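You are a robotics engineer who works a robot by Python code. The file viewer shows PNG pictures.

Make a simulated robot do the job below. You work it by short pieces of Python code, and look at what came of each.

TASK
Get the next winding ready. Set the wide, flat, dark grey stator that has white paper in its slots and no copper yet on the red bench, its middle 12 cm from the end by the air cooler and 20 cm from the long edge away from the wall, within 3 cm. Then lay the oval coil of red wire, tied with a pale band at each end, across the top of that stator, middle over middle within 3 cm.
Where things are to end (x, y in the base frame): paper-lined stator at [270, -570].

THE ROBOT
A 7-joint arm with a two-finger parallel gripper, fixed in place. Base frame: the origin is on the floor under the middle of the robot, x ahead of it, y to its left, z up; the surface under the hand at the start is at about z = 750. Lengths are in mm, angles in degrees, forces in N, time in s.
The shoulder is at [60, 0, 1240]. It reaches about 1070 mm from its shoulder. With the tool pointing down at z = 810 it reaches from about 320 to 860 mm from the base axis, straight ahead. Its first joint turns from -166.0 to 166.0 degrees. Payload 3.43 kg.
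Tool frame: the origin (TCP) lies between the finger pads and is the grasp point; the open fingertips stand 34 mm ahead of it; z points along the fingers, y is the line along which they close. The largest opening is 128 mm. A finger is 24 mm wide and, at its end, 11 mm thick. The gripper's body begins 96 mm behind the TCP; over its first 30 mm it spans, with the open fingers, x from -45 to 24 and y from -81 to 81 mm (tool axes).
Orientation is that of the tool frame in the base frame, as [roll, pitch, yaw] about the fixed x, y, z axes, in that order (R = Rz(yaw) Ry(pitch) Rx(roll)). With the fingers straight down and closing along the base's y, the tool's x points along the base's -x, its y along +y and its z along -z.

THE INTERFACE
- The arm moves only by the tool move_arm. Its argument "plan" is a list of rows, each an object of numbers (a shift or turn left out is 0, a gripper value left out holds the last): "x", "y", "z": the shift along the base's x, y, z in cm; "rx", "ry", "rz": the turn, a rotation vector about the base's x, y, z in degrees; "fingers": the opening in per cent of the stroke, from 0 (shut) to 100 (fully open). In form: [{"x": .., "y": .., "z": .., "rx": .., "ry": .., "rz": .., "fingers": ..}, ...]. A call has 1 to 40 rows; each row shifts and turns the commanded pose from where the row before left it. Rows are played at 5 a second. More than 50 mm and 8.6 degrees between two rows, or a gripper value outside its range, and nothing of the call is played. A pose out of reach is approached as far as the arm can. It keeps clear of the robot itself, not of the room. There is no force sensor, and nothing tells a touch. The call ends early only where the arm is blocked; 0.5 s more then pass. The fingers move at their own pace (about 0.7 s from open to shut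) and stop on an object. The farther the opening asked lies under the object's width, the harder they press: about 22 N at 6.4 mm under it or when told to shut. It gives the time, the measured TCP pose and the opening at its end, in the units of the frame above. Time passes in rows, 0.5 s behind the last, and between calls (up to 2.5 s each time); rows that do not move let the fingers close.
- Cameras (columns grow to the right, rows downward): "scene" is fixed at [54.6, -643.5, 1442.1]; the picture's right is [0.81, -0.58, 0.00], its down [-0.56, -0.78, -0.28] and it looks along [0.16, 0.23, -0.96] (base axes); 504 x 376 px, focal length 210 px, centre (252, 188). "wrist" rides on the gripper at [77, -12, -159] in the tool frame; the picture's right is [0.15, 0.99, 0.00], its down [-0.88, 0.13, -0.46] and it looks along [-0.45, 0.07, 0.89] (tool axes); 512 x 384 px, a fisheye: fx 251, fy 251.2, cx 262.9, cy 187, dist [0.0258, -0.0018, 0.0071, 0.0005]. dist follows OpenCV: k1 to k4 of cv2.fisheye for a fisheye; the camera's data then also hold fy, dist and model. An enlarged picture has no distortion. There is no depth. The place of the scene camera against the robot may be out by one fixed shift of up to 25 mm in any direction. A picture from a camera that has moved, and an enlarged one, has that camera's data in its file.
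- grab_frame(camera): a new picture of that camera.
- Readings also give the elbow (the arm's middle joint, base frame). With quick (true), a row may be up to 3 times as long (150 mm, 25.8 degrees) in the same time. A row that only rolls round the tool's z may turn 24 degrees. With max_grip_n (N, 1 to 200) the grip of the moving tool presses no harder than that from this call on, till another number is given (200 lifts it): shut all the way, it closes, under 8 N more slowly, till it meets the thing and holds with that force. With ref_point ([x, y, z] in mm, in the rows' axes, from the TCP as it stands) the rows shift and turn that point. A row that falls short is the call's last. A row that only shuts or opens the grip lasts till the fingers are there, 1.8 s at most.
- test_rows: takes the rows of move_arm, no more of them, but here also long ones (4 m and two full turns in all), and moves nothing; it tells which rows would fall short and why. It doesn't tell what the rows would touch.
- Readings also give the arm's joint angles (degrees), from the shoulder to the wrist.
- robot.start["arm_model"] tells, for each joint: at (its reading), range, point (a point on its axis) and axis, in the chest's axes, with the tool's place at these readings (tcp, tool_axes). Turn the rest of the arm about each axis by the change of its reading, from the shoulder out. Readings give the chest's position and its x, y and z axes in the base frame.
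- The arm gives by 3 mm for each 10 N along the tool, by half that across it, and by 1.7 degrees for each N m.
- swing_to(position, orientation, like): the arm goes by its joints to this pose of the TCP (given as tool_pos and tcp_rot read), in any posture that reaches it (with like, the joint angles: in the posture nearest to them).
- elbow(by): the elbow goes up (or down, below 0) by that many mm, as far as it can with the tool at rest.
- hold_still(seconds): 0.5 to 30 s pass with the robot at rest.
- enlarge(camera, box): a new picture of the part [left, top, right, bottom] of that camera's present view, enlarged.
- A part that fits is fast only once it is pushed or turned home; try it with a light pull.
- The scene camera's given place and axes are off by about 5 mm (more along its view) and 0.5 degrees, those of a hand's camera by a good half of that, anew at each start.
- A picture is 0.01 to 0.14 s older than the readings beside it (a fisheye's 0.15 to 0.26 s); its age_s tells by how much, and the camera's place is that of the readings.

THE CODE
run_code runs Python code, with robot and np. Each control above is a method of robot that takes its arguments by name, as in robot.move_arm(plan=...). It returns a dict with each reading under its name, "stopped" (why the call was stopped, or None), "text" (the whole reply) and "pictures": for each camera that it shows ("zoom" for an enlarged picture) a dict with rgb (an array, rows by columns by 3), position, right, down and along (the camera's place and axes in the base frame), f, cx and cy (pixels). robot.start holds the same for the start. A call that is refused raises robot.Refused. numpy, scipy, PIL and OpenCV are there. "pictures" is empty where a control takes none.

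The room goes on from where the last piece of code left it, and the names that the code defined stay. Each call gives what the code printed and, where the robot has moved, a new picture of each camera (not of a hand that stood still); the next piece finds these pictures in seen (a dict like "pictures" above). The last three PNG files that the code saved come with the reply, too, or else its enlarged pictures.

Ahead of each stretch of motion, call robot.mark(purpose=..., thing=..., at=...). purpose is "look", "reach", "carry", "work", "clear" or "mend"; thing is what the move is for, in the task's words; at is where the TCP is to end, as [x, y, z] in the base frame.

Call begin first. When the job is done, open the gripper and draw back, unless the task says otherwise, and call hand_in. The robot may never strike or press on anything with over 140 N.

Request:
begin()

```text
The code runs in /workdir/runs/start0.
time_s: 0.0
tool_pos: [208.4, -445.3, 1048.6]
tcp_rot: [179.9, 0.0, -180.0]
opening: 128.0
joint angles: [16.0, 92.0, 82.5, 121.6, 84.3, 95.3, 42.0]
elbow: [462.2, -159.0, 1259.9]
chest position: [58.7, -0.7, 1239.9]
chest axes: [[1.0, 0.0002, 0.0001], [-0.0002, 1.0, 0.0001], [-0.0001, -0.0001, 1.0]]
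at 0 s; pictures: scene, wrist
```

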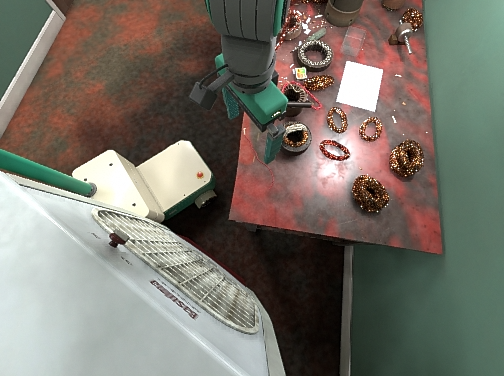

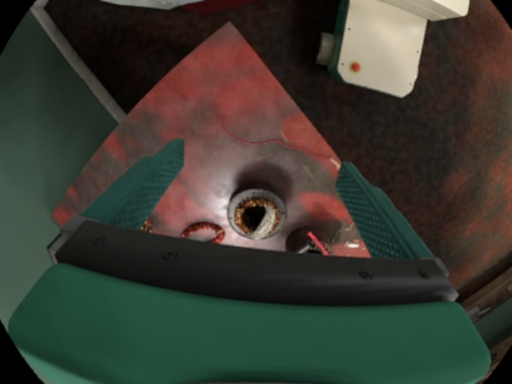

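```python
from PIL import Image
s=robot.start
print(s.keys())
for k,v in s['pictures'].items():
    print(k,{a:b for a,b in v.items() if a!='rgb'})
print(s['arm_model'])
def save(p,name,sc=1):
    im=Image.fromarray(p['rgb'].astype('uint8'))
    if sc!=1: im=im.resize((int(im.width*sc),int(im.height*sc)),Image.LANCZOS)
    im.save(name)
z1=robot.enlarge(camera='scene',box=[220,0,452,260])['pictures']['zoom']
z2=robot.enlarge(camera='scene',box=[270,20,370,110])['pictures']['zoom']
z3=robot.enlarge(camera='scene',box=[270,100,390,190])['pictures']['zoom']
print(z1['rgb'].shape,z2['rgb'].shape)
save(z1,'a.png',2);save(z2,'b.png',2);save(z3,'c.png',2)
```

```text
dict_keys(['stopped', 'text', 'time_s', 'tool_pos', 'tcp_rot', 'opening', 'joint angles', 'elbow', 'chest position', 'chest axes', 'pictures', 'arm_model'])
scene {'position': array([  54.6, -643.5, 1442.1]), 'right': array([ 0.8136, -0.5815,  0.    ]), 'down': array([-0.5582, -0.781 , -0.28  ]), 'along': array([ 0.1628,  0.2278, -0.96  ]), 'f': 210.4, 'cx': 252.0, 'cy': 188.0, 'age_s': 0.036}
wrist {'position': array([ 131.9, -456.5, 1208.5]), 'right': array([-0.1465,  0.9893,  0.0015]), 'down': array([0.8811, 0.1297, 0.455 ]), 'along': array([ 0.4498,  0.0679, -0.8905]), 'f': 251.0, 'cx': 262.9, 'cy': 187.0, 'fy': 251.2, 'dist': array([ 0.0258, -0.0018,  0.0071,  0.0005]), 'model': 'fisheye', 'age_s': 0.21}
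{'at': [16.0, 92.05, 82.52, 121.59, 84.31, 95.29, 42.0], 'range': [[-164.0, 164.0], [-84.0, 124.0], [-147.0, 147.0], [2.0, 147.0], [-164.0, 164.0], [-115.0, 115.0], [-172.0, 172.0]], 'point': [[0.1, 0.1, 100.2], [0.1, 0.1, 0.2], [125.3, -35.8, 4.8], [406.3, -158.2, 20.9], [342.4, -270.2, 36.3], [148.5, -444.8, 60.5], [148.5, -444.8, -9.5]], 'axis': [[-0.0001, -0.0001, -1.0], [-0.2756, -0.9613, 0.0001], [0.9607, -0.2755, 0.0357], [-0.0019, -0.135, -0.9908], [-0.7398, -0.6664, 0.0922], [0.6693, -0.743, -0.0001], [-0.0001, 0.0, -1.0]], 'slides': [False, False, False, False, False, False, False], 'tcp': [148.5, -444.8, -190.5], 'tool_axes': [[-1.0, -0.0002, 0.0001], [-0.0002, 1.0, 0.0], [-0.0001, 0.0, -1.0]]}
(376, 504, 3) (376, 504, 3)
at 0 s; pictures: a.png, b.png, c.png
```

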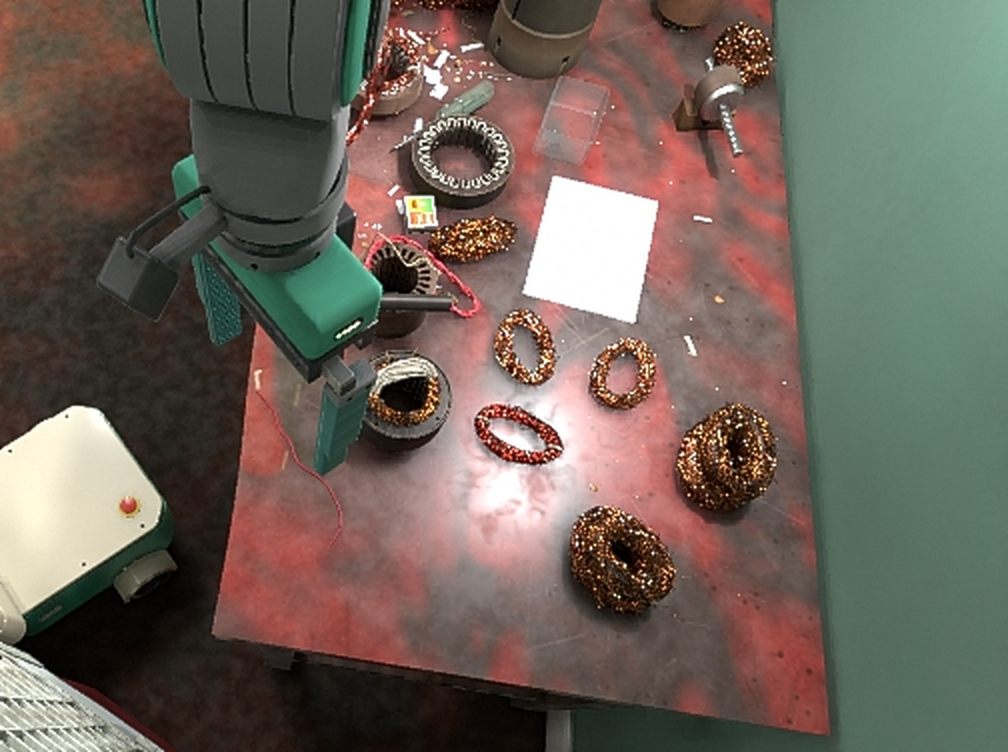

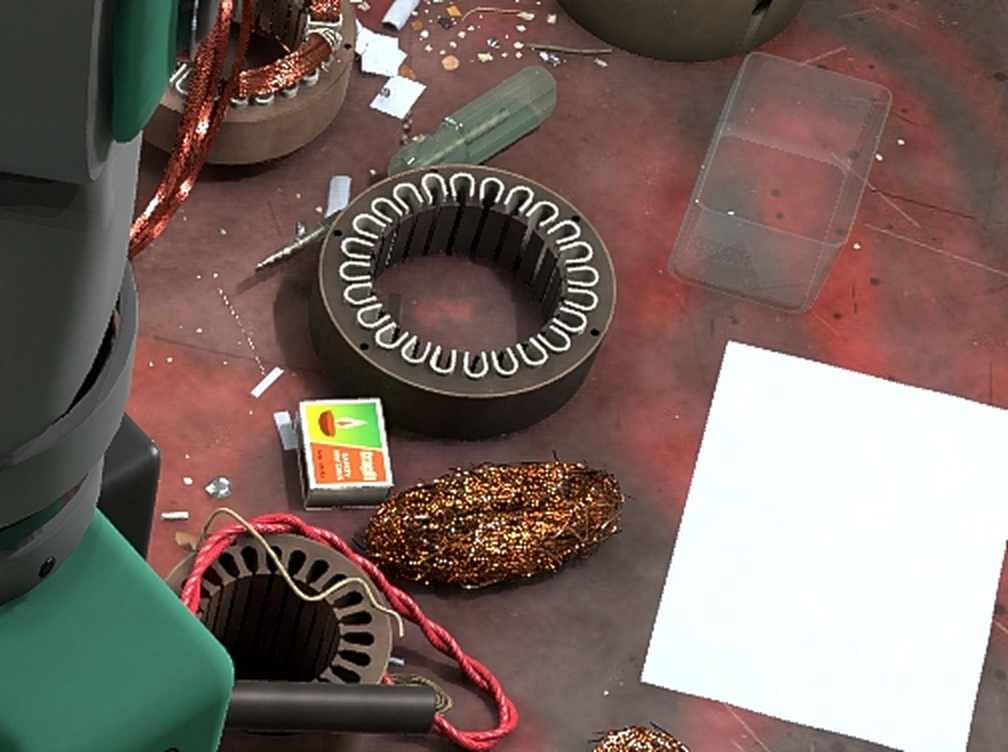

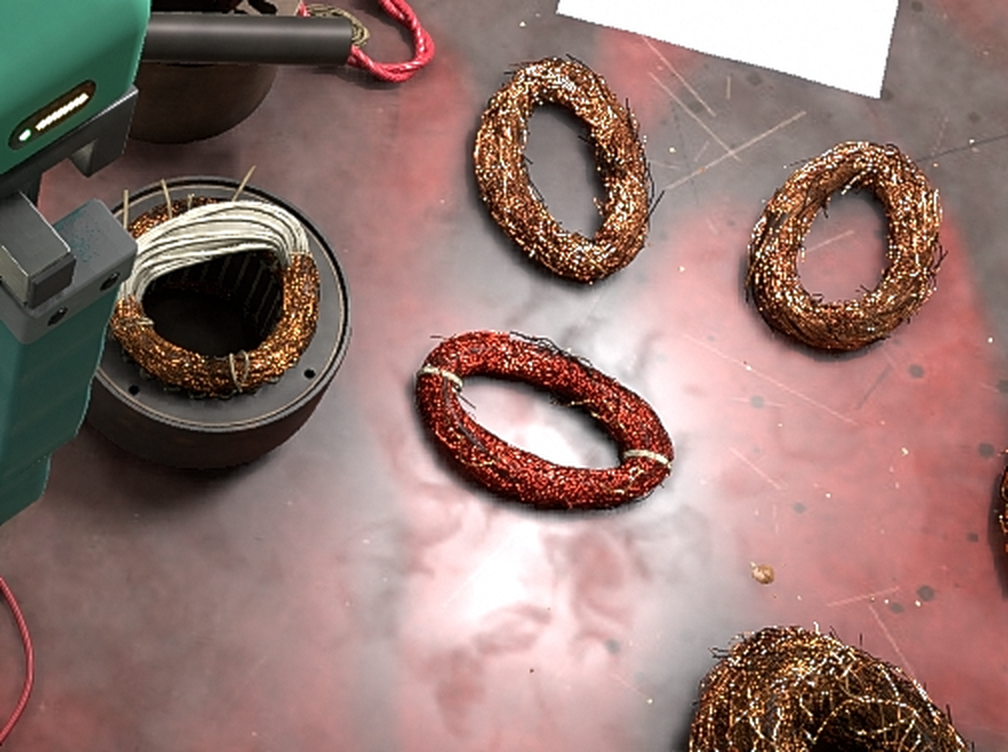

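```python
import cv2
def ray(p,u,v):
    if p.get('model')=='fisheye':
        K=np.array([[p['f'],0,p['cx']],[0,p['fy'],p['cy']],[0,0,1.]])
        x,y=cv2.fisheye.undistortPoints(np.array([[[u,v]]],float),K,np.array(p['dist'],float))[0,0]
    else:
        x=(u-p['cx'])/p['f'];y=(v-p['cy'])/p['f']
    d=p['right']*x+p['down']*y+p['along']
    return np.array(p['position'],float),d/np.linalg.norm(d)
def atz(p,u,v,z):
    o,d=ray(p,u,v);return o+d*(z-o[2])/d[2]
def proj(p,P):
    q=np.array(P,float)-p['position']
    c=np.array([q@p['right'],q@p['down'],q@p['along']])
    if p.get('model')=='fisheye':
        r=np.hypot(c[0],c[1]);th=np.arctan2(r,c[2]);k=p['dist']
        td=th*(1+k[0]*th**2+k[1]*th**4+k[2]*th**6+k[3]*th**8)
        return np.array([p['cx']+p['f']*td*c[0]/r,p['cy']+p['fy']*td*c[1]/r])
    return np.array([p['cx']+p['f']*c[0]/c[2],p['cy']+p['f']*c[1]/c[2]])
np.set_printoptions(precision=1,suppress=True)
for z in (z1,z2,z3): print({a:b for a,b in z.items() if a!='rgb'})
def Z(p,u,v,z): return atz(p,(u-.5)/2,(v-.5)/2,z)
A=Z(z1,213,637,750);B=Z(z1,829,735,750);C=Z(z1,256,330,750);D=Z(z1,775,30,750)
print('corners',A,B,C,D)
e1=(B-A)/np.linalg.norm(B-A);e2=(C-A)/np.linalg.norm(C-A)
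print(e1*100,e2*100,e1@e2, A+200*e1+120*e2)
w=s['pictures']['wrist'];sc=s['pictures']['scene']
print('wrist corner',atz(w,229,22,750),atz(w,52,216,750))
def tri(*rs):
    M=np.zeros((3,3));b=np.zeros(3)
    for o,d in rs:
        P=np.eye(3)-np.outer(d,d);M+=P;b+=P@o
    X=np.linalg.solve(M,b)
    return X,[np.linalg.norm(np.cross(X-o,d)) for o,d in rs]
print(tri(ray(w,229,22),ray(z1,106.5,318.5)))
print(tri(ray(w,52,216),ray(z1,414.5,367.5)))
for h in (780,790,800):
    pts=[Z(z2,*q,h) for q in [(319,270),(617,290),(462,165),(470,397)]]
    print(h,pts)
print('bottom',Z(z2,465,438,750))
print('coil',[Z(z3,*q,760) for q in [(416,372),(674,463),(560,345),(520,503)]])
```

```text
{'position': array([  54.6, -643.5, 1442.1]), 'right': array([ 0.8, -0.6,  0. ]), 'down': array([-0.6, -0.8, -0.3]), 'along': array([ 0.2,  0.2, -1. ]), 'f': 304.3, 'cx': 139.6, 'cy': 271.9, 'age_s': 0.036}
{'position': array([  54.6, -643.5, 1442.1]), 'right': array([ 0.8, -0.6,  0. ]), 'down': array([-0.6, -0.8, -0.3]), 'along': array([ 0.2,  0.2, -1. ]), 'f': 879.0, 'cx': -32.1, 'cy': 701.9, 'age_s': 0.036}
{'position': array([  54.6, -643.5, 1442.1]), 'right': array([ 0.8, -0.6,  0. ]), 'down': array([-0.6, -0.8, -0.3]), 'along': array([ 0.2,  0.2, -1. ]), 'f': 879.0, 'cx': -73.9, 'cy': 367.6, 'age_s': 0.036}
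corners [  46.7 -524.4  750. ] [  531.7 -1001.4   750. ] [ 317.9 -221.3  750. ] [1295.2 -246.9  750. ]
[ 71.3 -70.1  -0. ] [66.7 74.5  0. ] -0.04726376193330301 [ 269.3 -575.2  750. ]
wrist corner [  57.5 -525.7  750. ] [  544.  -1006.5   750. ]
(array([  51.2, -525.4,  738.6]), [np.float64(4.893362398305319), np.float64(4.8933623983053405)])
(array([ 533.8, -999.4,  754.8]), [np.float64(4.6640024529734365), np.float64(4.664002452973428)])
780 [array([ 649.4, -129.4,  780. ]), array([ 758.3, -222.4,  780. ]), array([ 748.8, -118.7,  780. ]), array([ 658.8, -230.5,  780. ])]
790 [array([ 640.4, -137.2,  790. ]), array([ 747.6, -228.8,  790. ]), array([ 738.3, -126.6,  790. ]), array([ 649.7, -236.7,  790. ])]
800 [array([ 631.4, -144.9,  800. ]), array([ 737. , -235.1,  800. ]), array([ 727.8, -134.5,  800. ]), array([ 640.5, -243. ,  800. ])]
bottom [ 667.9 -229.5  750. ]
coil [array([ 462.1, -490. ,  760. ]), array([ 523.1, -586. ,  760. ]), array([ 521.2, -516.3,  760. ]), array([ 457.8, -561.9,  760. ])]
at 0 s; pictures: none, as the robot has not moved
```

```python
z4=robot.enlarge(camera='scene',box=[284,30,346,77])['pictures']['zoom']
z5=robot.enlarge(camera='scene',box=[310,130,362,169])['pictures']['zoom']
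z6=robot.enlarge(camera='scene',box=[225,130,365,240])['pictures']['zoom']
save(z4,'a.png',2);save(z5,'b.png',2);save(z6,'c.png',2)
```

```text
at 0 s; pictures: a.png, b.png, c.png
```

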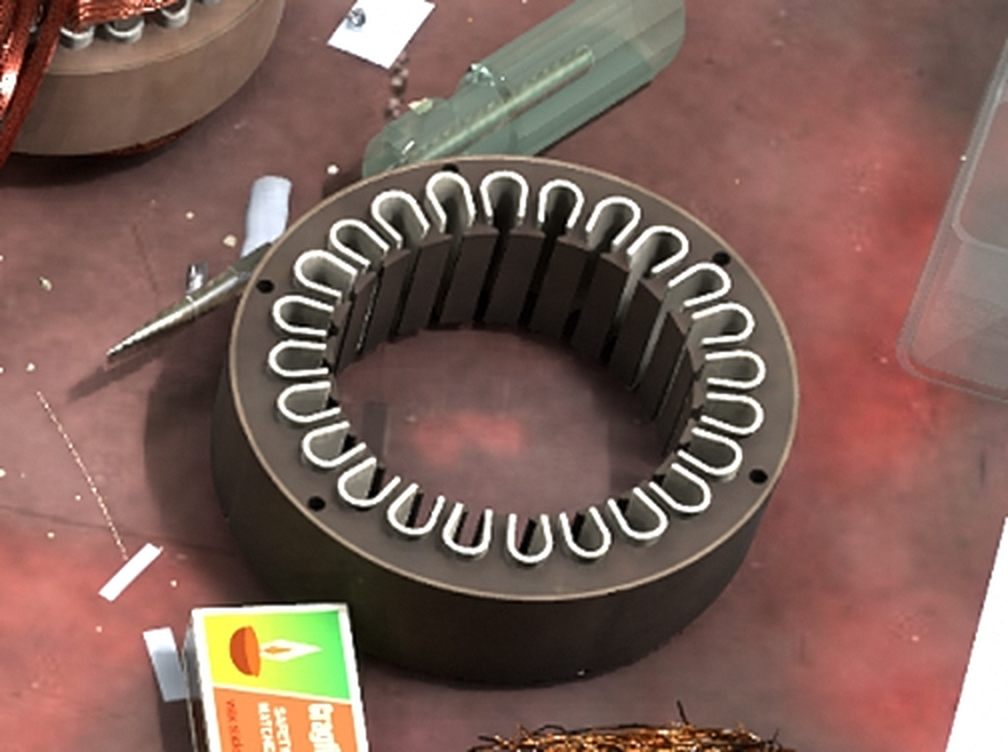

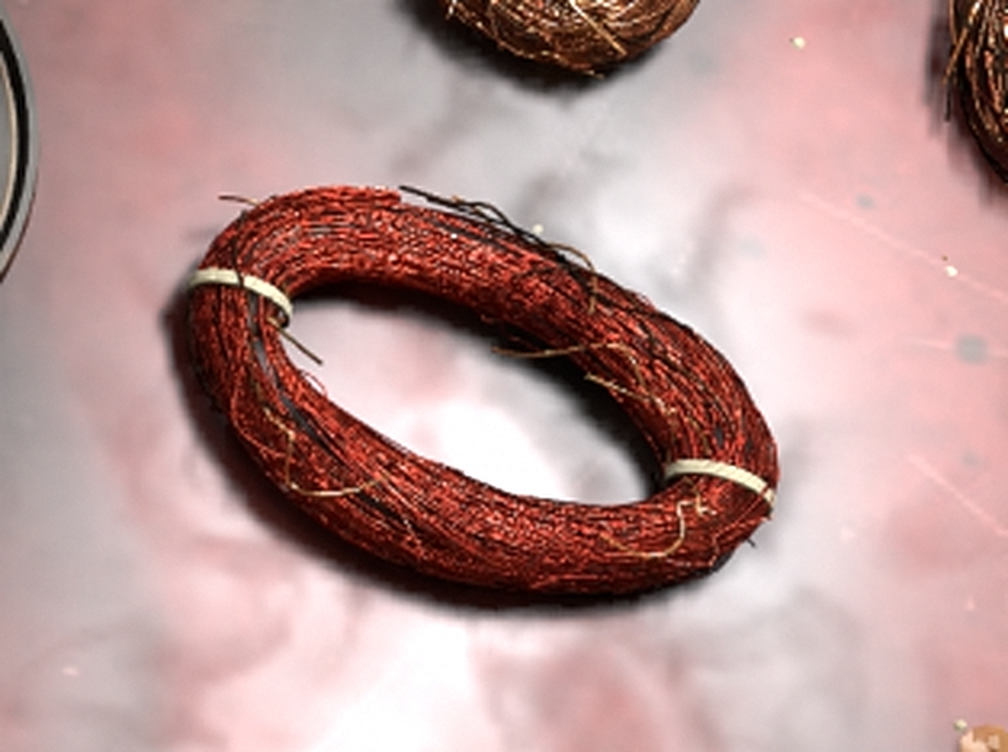

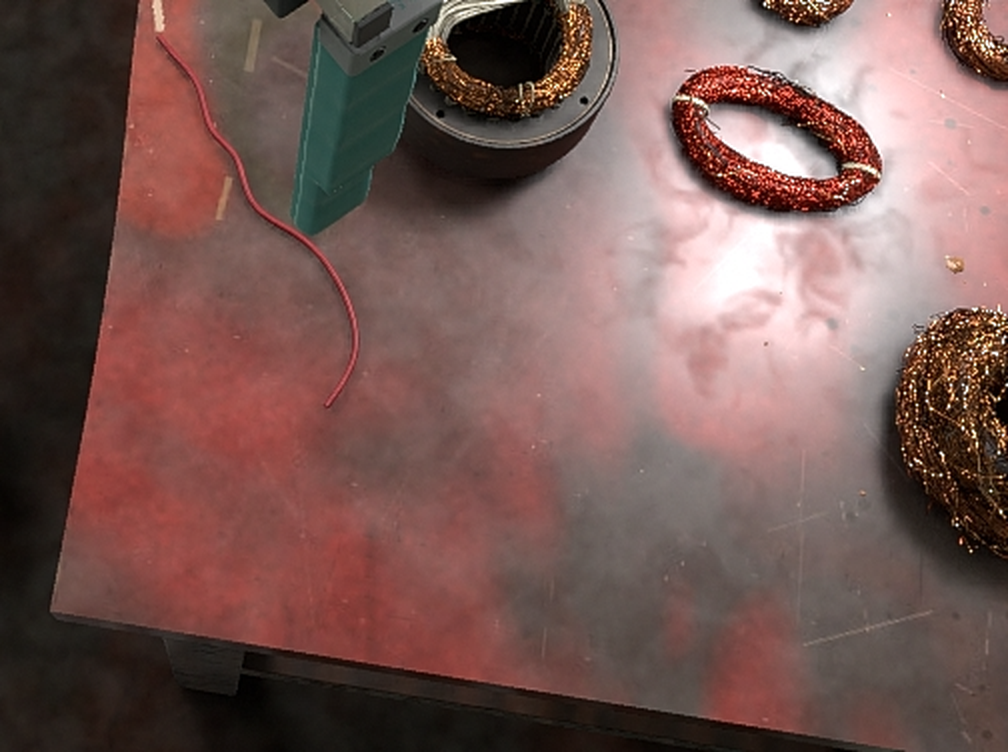

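```python
from scipy.optimize import least_squares
from scipy.spatial.transform import Rotation as Rot
def fitc(P):
    P=np.array(P)[:,:2]
    r=least_squares(lambda x:np.linalg.norm(P-x[:2],axis=1)-x[2],[*P.mean(0),50])
    return r.x,np.abs(r.fun).max()
top=[(231,350),(245,285),(300,212),(380,172),(480,156),(600,172),(700,222),(770,300),(799,390),(780,485),(720,552),(640,588),(540,600),(440,585),(340,535),(260,450)]
inn=[(330,370),(345,305),(400,252),(480,230),(570,240),(650,283),(695,350),(695,420),(660,478),(590,510),(500,512),(420,487),(355,440)]
bot=[(520,686),(430,676),(620,668),(700,622),(230,540)]
for h in (785,790,795,800):
    print(h,fitc([Z(z4,*q,h) for q in top]),fitc([Z(z4,*q,h) for q in inn]))
    c,_=fitc([Z(z4,*q,h) for q in top])
    print('   bottom radius',[round(np.linalg.norm(Z(z4,*q,750)[:2]-c[:2]),1) for q in bot],c[2])
# coil
for q in [(190,285),(290,310),(668,470),(775,498),(520,240),(480,325),(450,470),(420,570),(240,278),(722,472)]:
    print(q,Z(z5,*q,759))
print('wire',[Z(z6,*q,752) for q in [(328,407),(355,340),(310,240),(160,40)]])
print('other stator',Z(z3,350,310,810),Z(z3,225,430,810),Z(z3,220,178,810),Z(z3,220,468,750))
print('matchbox',[Z(z2,*q,765) for q in [(299,402),(380,399),(393,486),(308,490)]])
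print('wad',[Z(z2,*q,765) for q in [(365,540),(500,462),(625,500),(490,588)]])
print('driver',[Z(z2,*q,760) for q in [(257,268),(400,170),(548,85)]])
print('box',[Z(z2,*q,750) for q in [(668,270),(805,312)]])
print('tall',[Z(z1,*q,750) for q in [(490,48),(540,78),(585,50)]])
print('wound',[Z(z1,*q,750) for q in [(360,118),(400,112),(420,90)]])
```

```text
785 (array([ 699.9, -178.9,   71.1]), np.float64(1.4216867811230998)) (array([ 700.1, -178.5,   46.2]), np.float64(1.0823288480855737))
   bottom radius [np.float64(62.6), np.float64(61.5), np.float64(65.1), np.float64(68.3), np.float64(66.8)] 71.13664073246626
790 (array([ 695. , -182.4,   70.6]), np.float64(1.410868893872248)) (array([ 695.2, -182. ,   45.9]), np.float64(1.0740932005414408))
   bottom radius [np.float64(57.1), np.float64(55.4), np.float64(61.2), np.float64(66.6), np.float64(63.8)] 70.59534838173256
795 (array([ 690.1, -185.9,   70.1]), np.float64(1.4000510088479103)) (array([ 690.3, -185.5,   45.5]), np.float64(1.065857552455732))
   bottom radius [np.float64(51.8), np.float64(49.4), np.float64(57.7), np.float64(65.4), np.float64(61.3)] 70.05405603099466
800 (array([ 685.1, -189.5,   69.5]), np.float64(1.3892331202039685)) (array([ 685.4, -189.1,   45.2]), np.float64(1.0576219041402055))
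   bottom radius [np.float64(46.6), np.float64(43.3), np.float64(54.7), np.float64(64.7), np.float64(59.2)] 69.51276368026842
(190, 285) [ 462.8 -491.2  759. ]
(290, 310) [ 474.5 -505.9  759. ]
(668, 470) [ 509.6 -571.   759. ]
(775, 498) [ 521.8 -586.6  759. ]
(520, 240) [ 519.2 -520.   759. ]
(480, 325) [ 501.3 -528.8  759. ]
(450, 470) [ 477.  -547.7  759. ]
(420, 570) [ 459.2 -559.5  759. ]
(240, 278) [ 471.3 -495.5  759. ]
(722, 472) [ 517.4 -577.1  759. ]
wire [array([ 216.3, -518. ,  752. ]), array([ 248.6, -497.8,  752. ]), array([ 262.5, -440.9,  752. ]), array([ 266. , -300.9,  752. ])]
other stator [ 428.8 -464.7  810. ] [ 354.4 -476.7  810. ] [ 424.5 -386.6  810. ] [ 369.8 -473.6  750. ]
matchbox [array([ 603.6, -175.6,  765. ]), array([ 636.4, -196.8,  765. ]), array([ 608.6, -240.2,  765. ]), array([ 574.4, -218.6,  765. ])]
wad [array([ 578. , -256.5,  765. ]), array([ 658.9, -259. ,  765. ]), array([ 692.4, -310.1,  765. ]), array([ 607.9, -311.2,  765. ])]
driver [array([643. , -94.9, 760. ]), array([742. , -87.1, 760. ]), array([841.2, -87.2, 760. ])]
box [array([ 819.7, -208.6,  750. ]), array([ 857.3, -268.7,  750. ])]
tall [array([905.1, -15.6, 750. ]), array([ 925.9, -107.4,  750. ]), array([1022.3, -104.6,  750. ])]
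wound [array([653.6, -11. , 750. ]), array([709.4, -36.4, 750. ]), array([761.5, -19.8, 750. ])]
at 0 s; pictures: none, as the robot has not moved
```

```python
for h in (772,775,777,780):
    c,_=fitc([Z(z4,*q,h) for q in top]);ci,_=fitc([Z(z4,*q,h) for q in inn])
    print(h,c,ci,'bottom radius',[round(float(np.linalg.norm(Z(z4,*q,750)[:2]-c[:2])),1) for q in bot],
      [round(float(np.linalg.norm(Z(z4,*q,750)[:2]-c[:2])),1) for q in [(450,325),(500,321),(550,333),(590,352)]])
z7=robot.enlarge(camera='scene',box=[180,50,330,170])['pictures']['zoom']
z8=robot.enlarge(camera='wrist',box=[300,130,480,290])['pictures']['zoom']
z9=robot.enlarge(camera='wrist',box=[160,150,350,270])['pictures']['zoom']
save(z7,'a.png',2);save(z8,'b.png',2);save(z9,'c.png',2)
```

```text
772 [ 712.6 -169.7   72.5] [ 712.9 -169.3   47.1] bottom radius [77.2, 77.2, 76.4, 75.0, 76.4] [41.9, 43.0, 42.8, 43.0]
775 [ 709.7 -171.8   72.2] [ 709.9 -171.4   46.9] bottom radius [73.8, 73.5, 73.7, 73.2, 74.0] [45.1, 46.6, 46.4, 46.4]
777 [ 707.7 -173.2   72. ] [ 708.  -172.8   46.8] bottom radius [71.5, 71.1, 71.9, 72.1, 72.5] [47.3, 48.9, 48.8, 48.7]
780 [ 704.8 -175.3   71.7] [ 705.  -174.9   46.6] bottom radius [68.2, 67.5, 69.2, 70.6, 70.2] [50.6, 52.5, 52.4, 52.1]
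at 0 s; pictures: a.png, b.png, c.png
```

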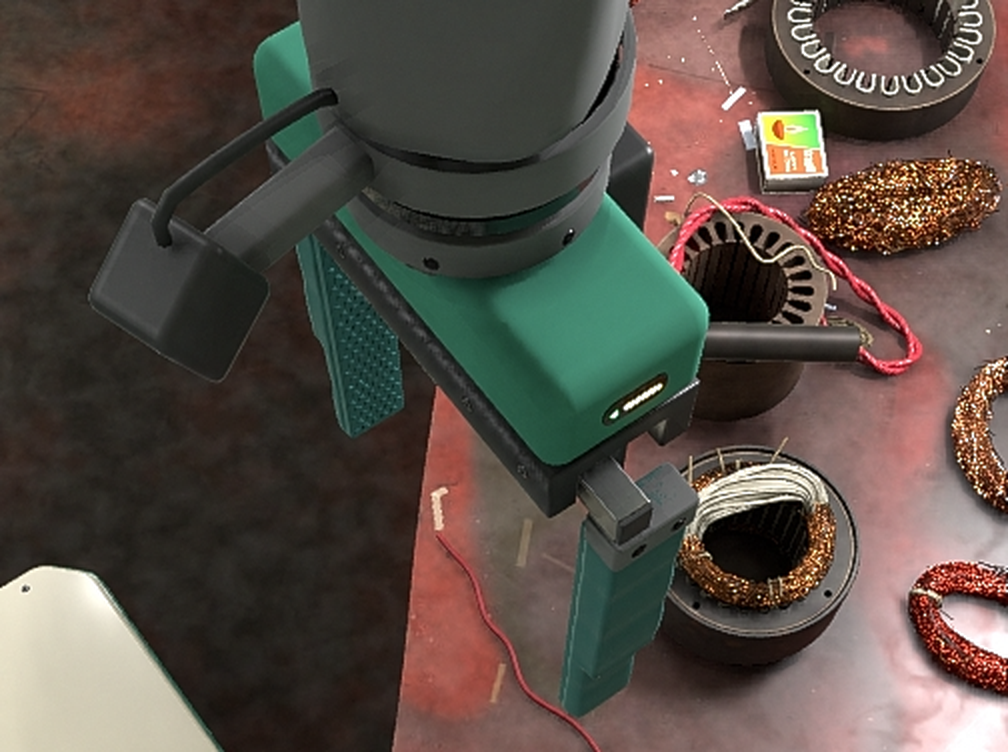

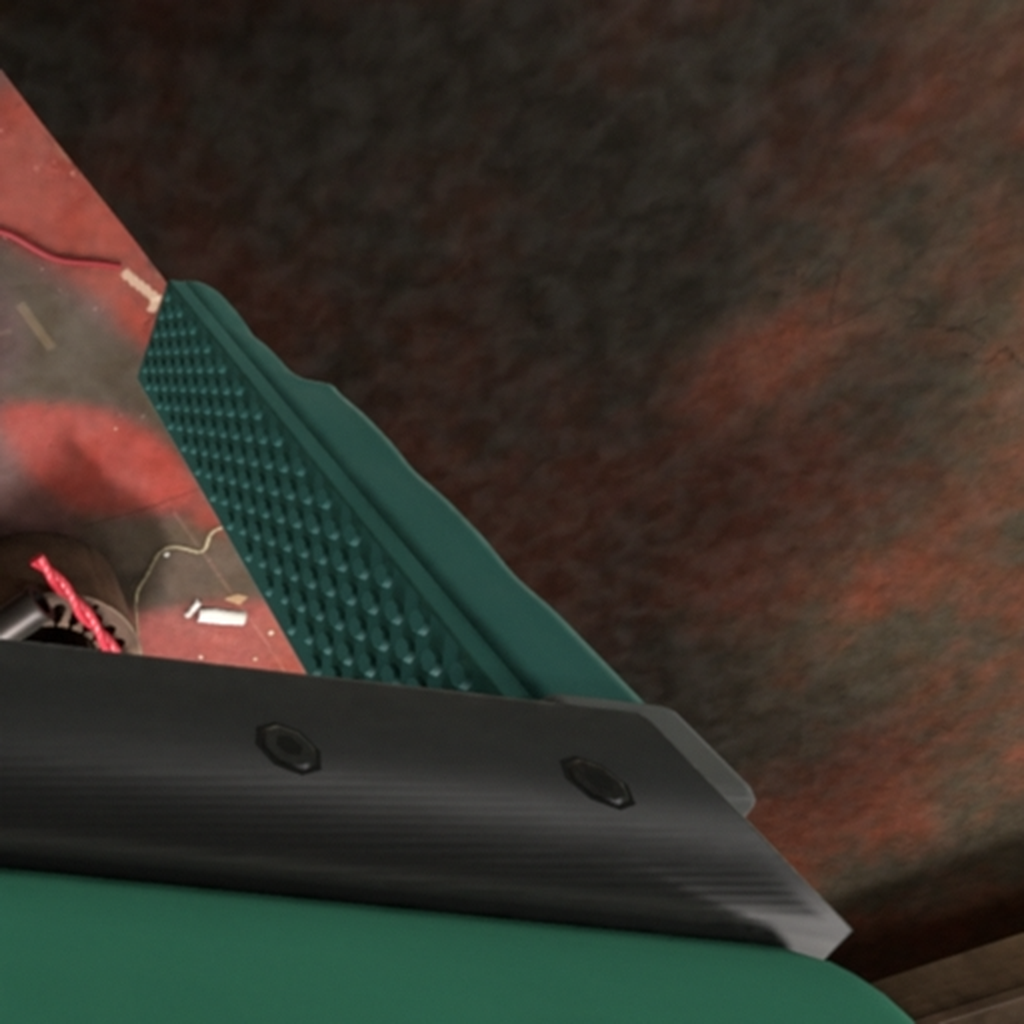

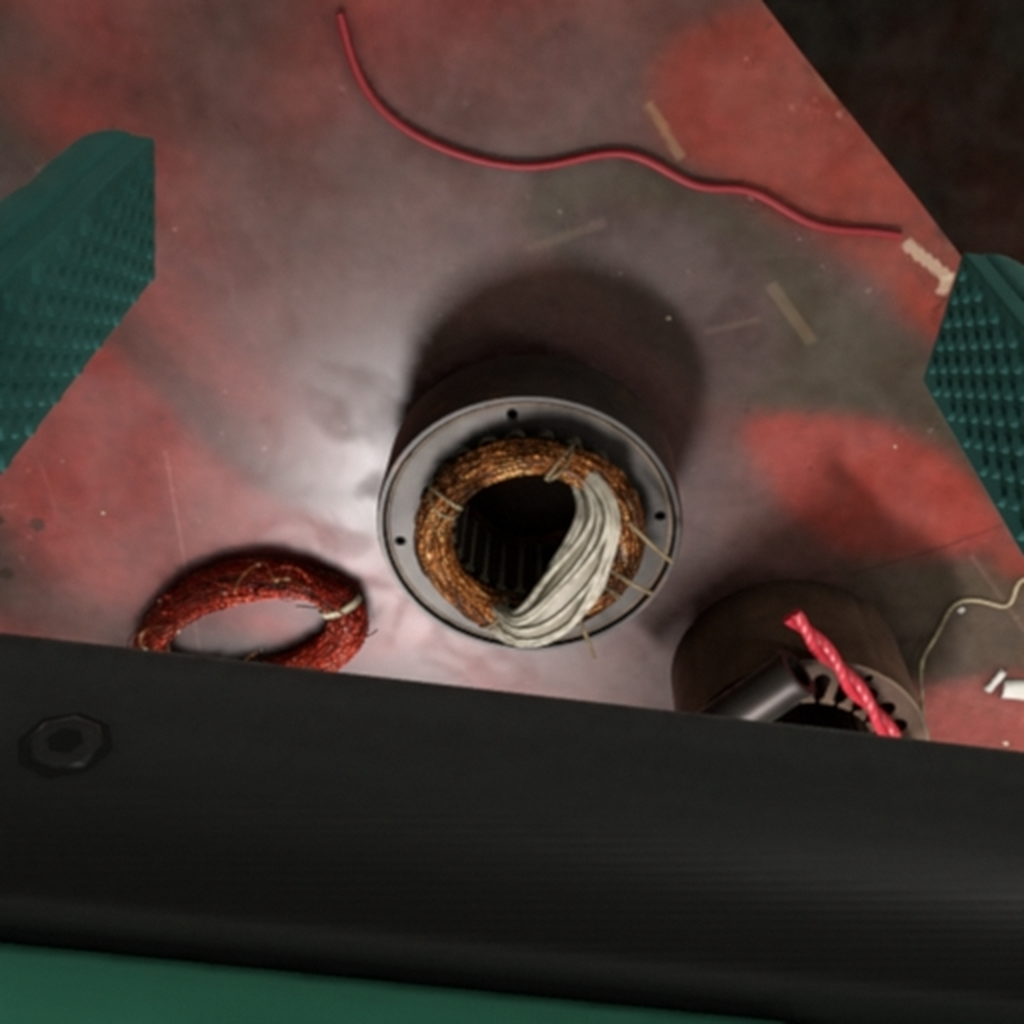

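```python
def atx(p,u,v,x):
    o,d=ray(p,u,v);return o+d*(x-o[0])/d[0]
T0=np.array(s['tool_pos'])
print(z8['rgb'].shape,z9['rgb'].shape)
for q in [(168,281),(200,282),(228,305),(255,338),(302,377),(332,385),(415,472),(520,582),(640,700),(520,697)]:
    print(q,atx(z8,(q[0]-.5)/2,(q[1]-.5)/2,T0[0]-12)-T0)
def R2(p,u,v): return ray(p,(u-.5)/2,(v-.5)/2)
prs=[((340,10),z6,(328,407)),((902,233),z6,(160,37)),((682,158),z6,(228,178)),((650,103),z6,(219,219)),((812,343),z6,(258,20)),((772,284),z6,(250,71)),((513,413),z3,(133,388)),((400,541),z3,(310,373)),((343,608),z5,(240,278))]
for a,p,b in prs:
    print(tri(R2(z9,*a),R2(p,*b)), Z(z9,*a,750),Z(p,*b,750))
```

```text
(512, 512, 3) (512, 512, 3)
(168, 281) [-12.   66.9 -35. ]
(200, 282) [-12.   74.9 -37.4]
(228, 305) [-12.   76.8 -24.9]
(255, 338) [-12.   76.2  -8.1]
(302, 377) [-12.   78.7   7.8]
(332, 385) [-12.   83.5   9.6]
(415, 472) [-12.   83.3  38.1]
(520, 582) [-12.   83.1  63.9]
(640, 700) [-12.   84.   83.6]
(520, 697) [-12.   69.1  85.3]
(array([ 219.4, -519.5,  758.8]), [np.float64(4.574231341098932), np.float64(4.574231341099002)]) [ 225.9 -521.2  750. ] [ 216.8 -517.6  750. ]
(array([ 267.6, -305.9,  767.3]), [np.float64(5.083678868591222), np.float64(5.083678868591203)]) [ 278.5 -299.   750. ] [ 267.7 -298.4  750. ]
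(array([ 251.2, -391.9,  764.4]), [np.float64(5.995073652333492), np.float64(5.995073652333554)]) [ 261.5 -389.5  750. ] [ 249.  -387.2  750. ]
(array([ 235.2, -405.9,  757.8]), [np.float64(5.402512449043136), np.float64(5.4025124490432255)]) [ 242.7 -405.3  750. ] [ 231.7 -403.4  750. ]
(array([ 309. , -334.8,  785.3]), [np.float64(5.327569047471716), np.float64(5.327569047471573)]) [ 329.8 -322.4  750. ] [ 316.9 -320.8  750. ]
(array([ 293.2, -350.9,  771.5]), [np.float64(5.202457823205495), np.float64(5.202457823205594)]) [ 306.9 -344.3  750. ] [ 295.2 -343.3  750. ]
(array([ 336. , -442.8,  821.3]), [np.float64(4.683867211440865), np.float64(4.683867211440768)]) [ 379.6 -438.6  750. ] [ 362.9 -422.   750. ]
(array([ 396.3, -477.6,  821. ]), [np.float64(4.43982733163377), np.float64(4.43982733163358)]) [ 450.7 -479.6  750. ] [ 430.2 -461.2  750. ]
(array([ 458.2, -499.7,  786.7]), [np.float64(3.5109813231039495), np.float64(3.510981323103733)]) [ 491.  -502.1  750. ] [ 476.8 -493.5  750. ]
at 0 s; pictures: none, as the robot has not moved
```

```python
cmd=np.array(s['tool_pos'],float); cyaw=0.0; cf=100.0
def bez(P,t):
    P=[np.array(p,float) for p in P]
    while len(P)>1: P=[a*(1-t)+b*t for a,b in zip(P[:-1],P[1:])]
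    return P[0]
def plan(ctrl,yaw=None,f=None,vmax=45,ramp=2,fspan=(0,1),yspan=(0,1),start=None):
    p0,y0,f0=start if start else (cmd,cyaw,cf)
    yaw=y0 if yaw is None else yaw; f=f0 if f is None else f
    P=np.array([bez([p0]+list(ctrl),t) for t in np.linspace(0,1,400)])
    S=np.r_[0,np.cumsum(np.linalg.norm(np.diff(P,axis=0),axis=1))];L=S[-1]
    n=1
    while True:
        wv=np.array([min(1,(i+1)/(ramp+1),(n-i)/(ramp+1)) for i in range(n)]);wv/=wv.sum()
        if wv.max()*L<=vmax and wv.max()*abs(yaw-y0)/(yspan[1]-yspan[0])<=8: break
        n+=1
    u=np.cumsum(wv);rows=[];pp=p0.copy();yy=y0
    for a in u:
        p=np.array([np.interp(a*L,S,P[:,k]) for k in range(3)])
        y=y0+(yaw-y0)*np.clip((a-yspan[0])/(yspan[1]-yspan[0]),0,1)
        d=(p-pp)/10
        r=dict(x=float(d[0]),y=float(d[1]),z=float(d[2]),rz=float(y-yy))
        if f!=f0: r['fingers']=float(f0+(f-f0)*np.clip((a-fspan[0])/(fspan[1]-fspan[0]),0,1))
        rows.append(r);pp=p;yy=y
    return rows,(pp,yy,f)
def run(rows,end,**k):
    global cmd,cyaw,cf,last
    last=robot.move_arm(plan=rows,**k)
    cmd,cyaw,cf=end
    print(last['text']);print('cmd',cmd,cyaw,cf,'stopped',last['stopped'])
    return last
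r1,e1_=plan([(500,-290,1040),(715,-176,990),(717,-175,880)],f=25,fspan=(.1,.8))
print(len(r1))
t=robot.test_rows(plan=r1+[dict(z=-9.3),dict(z=9),dict(x=-10,y=-27,rz=-25),dict(x=-34.7,y=-12.5,rz=-33),dict(z=-9),dict(z=9),dict(x=23,y=3),dict(z=-9)])
print(t['text'])
```

```text
17
every row is in reach
at 0 s; pictures: scene, wrist
```

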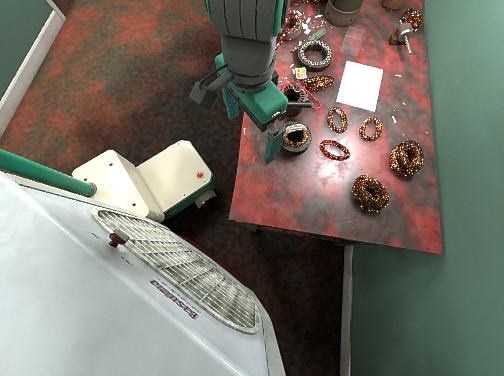

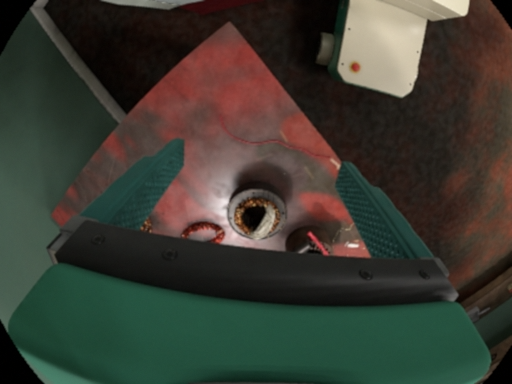

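```python
za=robot.enlarge(camera='scene',box=[255,0,375,90])['pictures']['zoom']
save(za,'a.png',2)
```

```text
at 0 s; pictures: a.png
```

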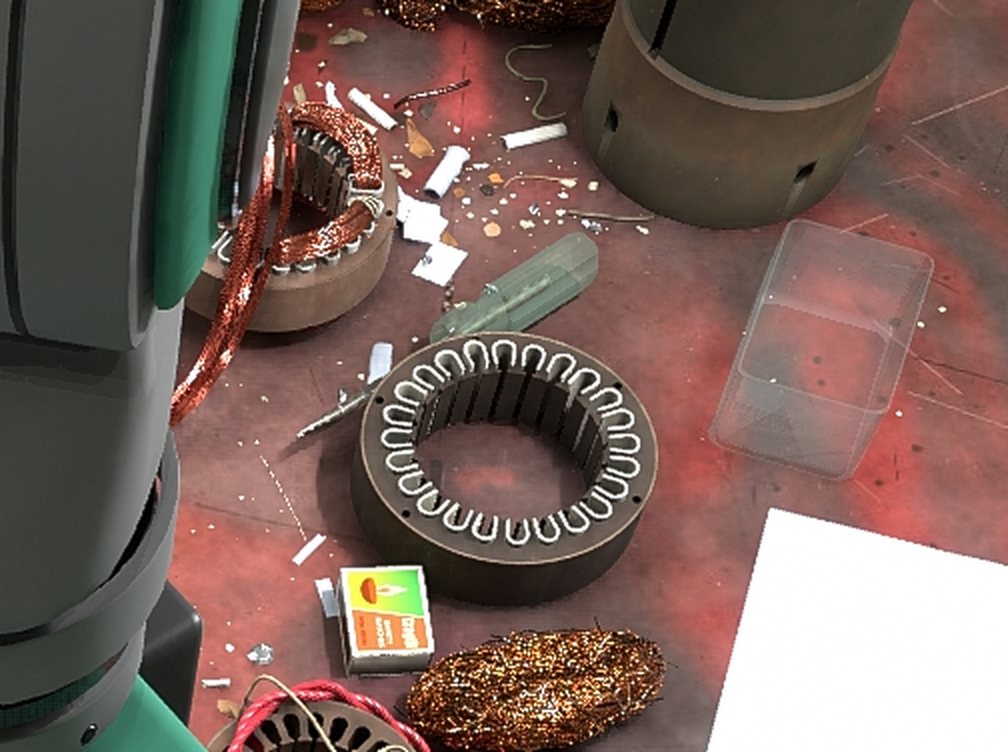

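```python
robot.mark(purpose='reach',thing='paper-lined stator',at=[717,-175,787])
run(r1,e1_)
zb=robot.enlarge(camera='wrist',box=[150,70,380,270])['pictures']['zoom']
save(zb,'a.png',2)
```

```text
time_s: 3.9
tool_pos: [716.4, -173.7, 880.2]
tcp_rot: [179.8, -0.1, -180.0]
opening: 31.9
joint angles: [-22.1, 80.2, 91.9, 78.1, 99.2, 86.3, 123.6]
elbow: [473.7, 122.2, 1166.5]
joints allow a turn about the tool's z of: [40.0, -310.0]
chest position: [58.8, -0.6, 1239.9]
chest axes: [[1.0, 0.0002, 0.0], [-0.0002, 1.0, 0.0], [0.0, 0.0, 1.0]]
cmd [ 717. -175.  880.] 0.0 25 stopped None
at 4 s; pictures: scene, wrist, a.png
```

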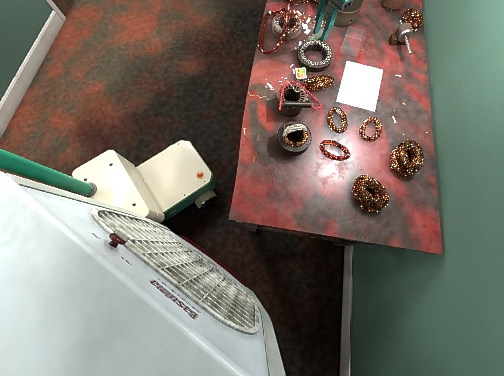

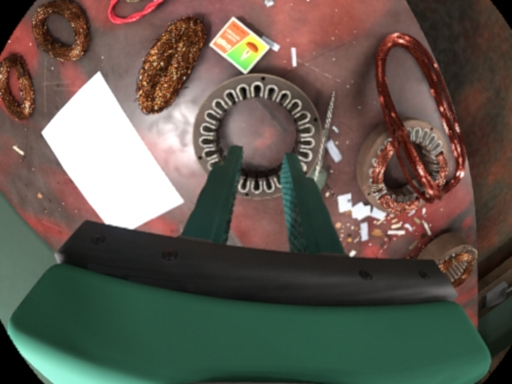

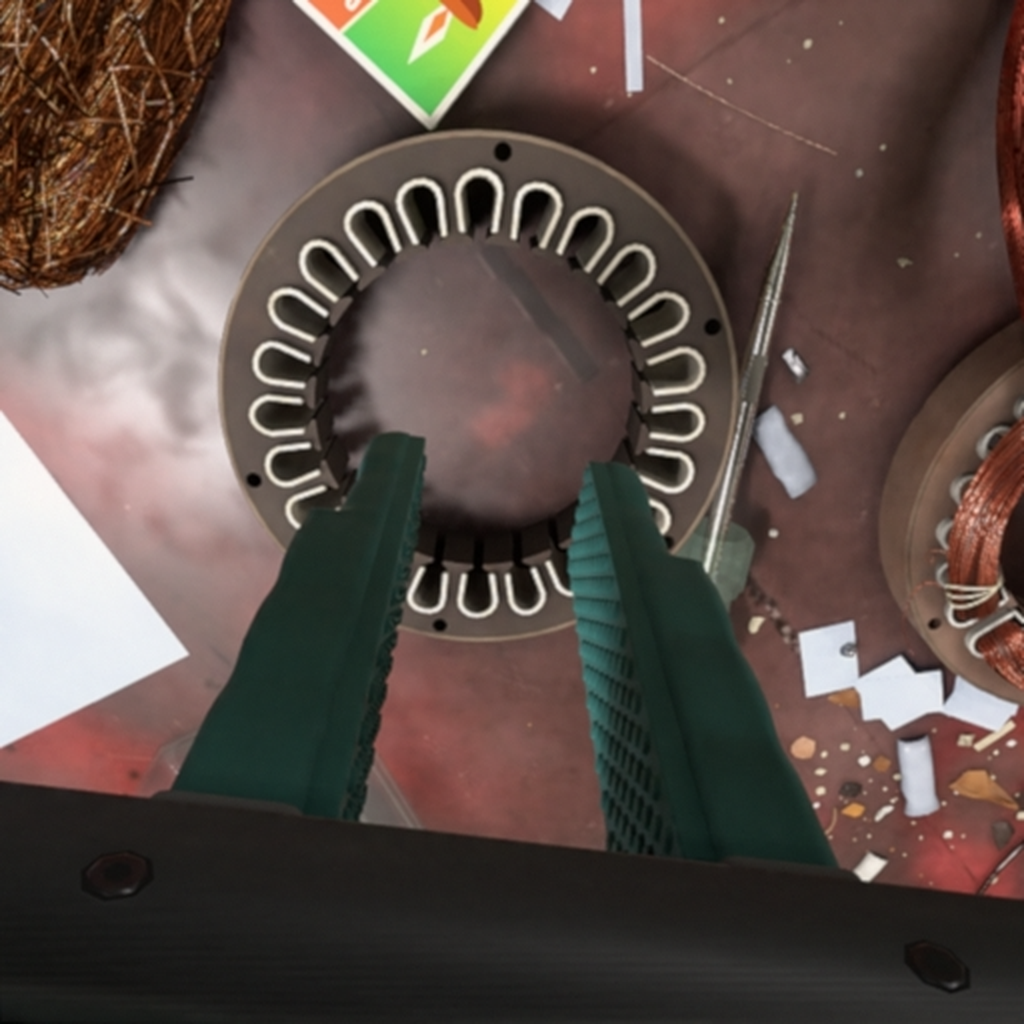

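```python
topw=[(220,385),(240,287),(300,197),(380,145),(470,129),(570,143),(660,200),(720,290),(738,385),(722,480),(480,641),(550,632),(410,633),(250,503)]
innw=[(314,400),(335,318),(400,252),(480,234),(560,255),(620,312),(643,400),(480,564),(530,556),(430,556)]
for h in (770,777,785):
    print(h,fitc([Z(zb,*q,h) for q in topw]),fitc([Z(zb,*q,h) for q in innw]))
# holes
prs=[((503,151),(316,503)),((712,327),(265,286)),((253,480),(758,476)),((439,625),(720,259)),((796,192),(108,357)),((430,129),(347,604))]
for a,b in prs: print(tri(R2(zb,*a),R2(z4,*b)),Z(zb,*a,777),Z(z4,*b,777))
print('paper corner',tri(R2(zb,188,654),R2(z2,728,340)),Z(zb,188,654,750),Z(z2,728,340,750))
w2=seen['wrist']
print('paper corners',atz(w2,99,71,750),Z(z2,641,682,750),atz(w2,41,131.5,750),Z(z1,637,322,750))
zc=robot.enlarge(camera='scene',box=[295,0,365,52])['pictures']['zoom']
save(zc,'a.png',2)
```

```text
770 (array([ 720.9, -179.7,   74.2]), np.float64(0.7616360671256786)) (array([ 719.8, -180.1,   47.7]), np.float64(0.9486964049686506))
777 (array([ 718.9, -179.9,   72.3]), np.float64(0.7418972573181009)) (array([ 717.7, -180.2,   46.4]), np.float64(0.9241096790506305))
785 (array([ 716.5, -180. ,   70.1]), np.float64(0.7193386170887521)) (array([ 715.4, -180.4,   45. ]), np.float64(0.8960105621675112))
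(array([ 647.4, -178.4,  773.3]), [np.float64(6.376879192617972), np.float64(6.376879192617791)]) [ 651.3 -183.4  777. ] [ 640.  -176.2  777. ]
(array([ 683. , -115. ,  770.7]), [np.float64(6.325957572297848), np.float64(6.325957572297863)]) [ 685.5 -121.7  777. ] [ 674.  -114.4  777. ]
(array([ 740.3, -237.3,  779.5]), [np.float64(6.443209657947678), np.float64(6.443209657947497)]) [ 747.1 -241.9  777. ] [ 735.4 -233.9  777. ]
(array([ 778.2, -179.7,  780.8]), [np.float64(6.6923854931651485), np.float64(6.692385493165139)]) [ 786.7 -183.4  777. ] [ 774.5 -175.3  777. ]
(array([647.7, -97.4, 754.9]), [np.float64(5.7586118355505125), np.float64(5.758611835550451)]) [ 649.8 -109.   777. ] [ 626.9 -109.4  777. ]
(array([ 645.5, -198.1,  759.7]), [np.float64(6.309447179083858), np.float64(6.309447179083871)]) [ 649.1 -201.8  777. ] [ 626.2 -205.   777. ]
paper corner (array([ 815.5, -263.1,  755.9]), [np.float64(6.081679986217234), np.float64(6.0816799862172)]) [ 825.9 -268.1  750. ] [ 813.8 -259.4  750. ]
paper corners [ 655.5 -391.   750. ] [ 642.9 -385.   750. ] [ 742.5 -512.7  750. ] [ 735.9 -505.   750. ]
at 4 s; pictures: a.png
```

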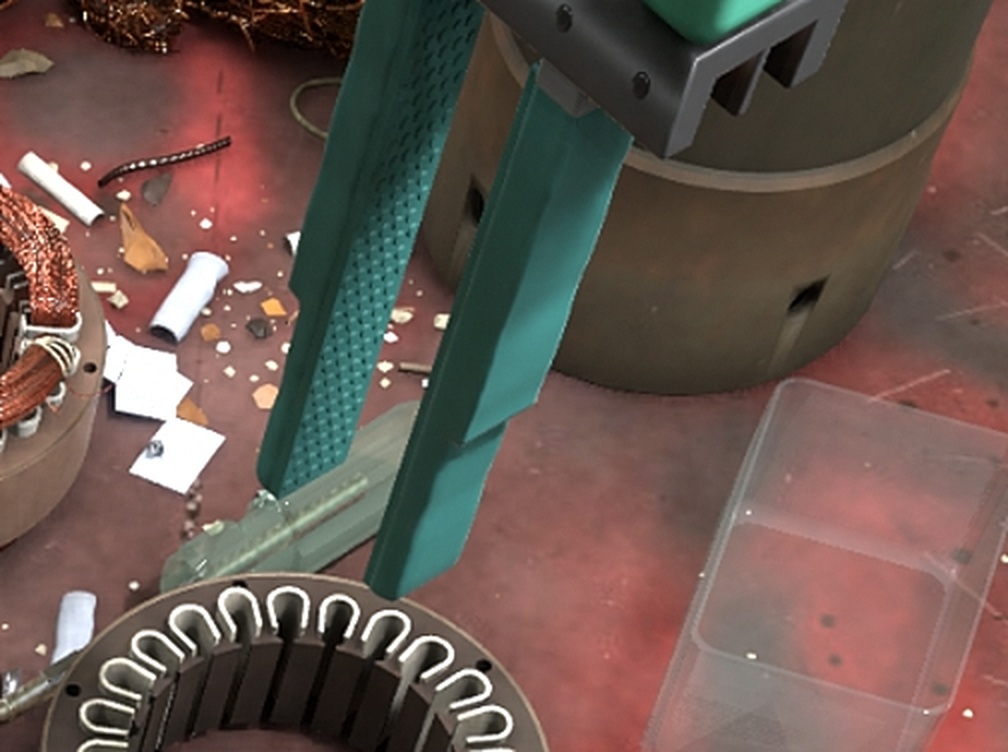

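```python
T=np.array(last['tool_pos']);Rm=Rot.from_euler('xyz',last['tcp_rot'],degrees=True).as_matrix()
def tp(x,y,z): return T+Rm@np.array([x,y,z])
for q,P in [((424,438),tp(12,-16,34)),((588,464),tp(12,16,34))]:
    print('wrist',Z(zb,*q,P[2]),P,Z(zb,*q,P[2])-P)
for q,P in [((393,600),tp(12,-27,34)),((460,562),tp(-12,-27,34)),((364,584),tp(12,-16,34)),((280,497),tp(12,16,34)),((344,458),tp(-12,16,34))]:
    print('scene',Z(zc,*q,P[2]),P,Z(zc,*q,P[2])-P)
```

```text
wrist [ 704.5 -192.2  846.2] [ 704.3 -189.6  846.2] [ 0.1 -2.7  0. ]
wrist [ 705.  -157.5  846.3] [ 704.3 -157.6  846.3] [0.7 0.1 0. ]
scene [ 695.4 -194.2  846.1] [ 704.3 -200.6  846.1] [-9.   6.4  0. ]
scene [ 717.9 -194.5  846.1] [ 728.3 -200.6  846.1] [-10.4   6.1   0. ]
scene [ 692.8 -185.8  846.2] [ 704.3 -189.6  846.2] [-11.5   3.8   0. ]
scene [ 694.3 -150.6  846.3] [ 704.3 -157.6  846.3] [-10.   7.   0.]
scene [ 716.7 -150.   846.2] [ 728.3 -157.6  846.2] [-11.6   7.6   0. ]
at 4 s; pictures: none, as the robot has not moved
```

```python
robot.mark(purpose='reach',thing='paper-lined stator',at=[718,-180,788])
r,e=plan([(718.8,-180.6,850),(718.8,-180.6,788)],vmax=25,ramp=2)
r+= [dict(fingers=40),dict(fingers=52),dict(fingers=66),dict(fingers=66)]
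run(r,(e[0],e[1],66))
zb=robot.enlarge(camera='wrist',box=[130,70,400,290])['pictures']['zoom']
zc=robot.enlarge(camera='scene',box=[284,25,346,77])['pictures']['zoom']
save(zb,'a.png',2);save(zc,'b.png',2)
```

```text
time_s: 11.0
tool_pos: [718.4, -181.0, 788.0]
tcp_rot: [179.8, 0.1, -180.0]
opening: 65.6
joint angles: [-19.8, 73.9, 95.5, 72.3, 104.1, 80.2, 125.6]
elbow: [464.6, 102.4, 1114.0]
joints allow a turn about the tool's z of: [40.0, -320.0]
chest position: [58.8, -0.6, 1239.9]
chest axes: [[1.0, 0.0004, 0.0001], [-0.0004, 1.0, 0.0], [-0.0001, 0.0, 1.0]]
cmd [ 718.8 -180.6  788. ] 0.0 66 stopped None
at 11 s; pictures: scene, wrist, a.png, b.png
```

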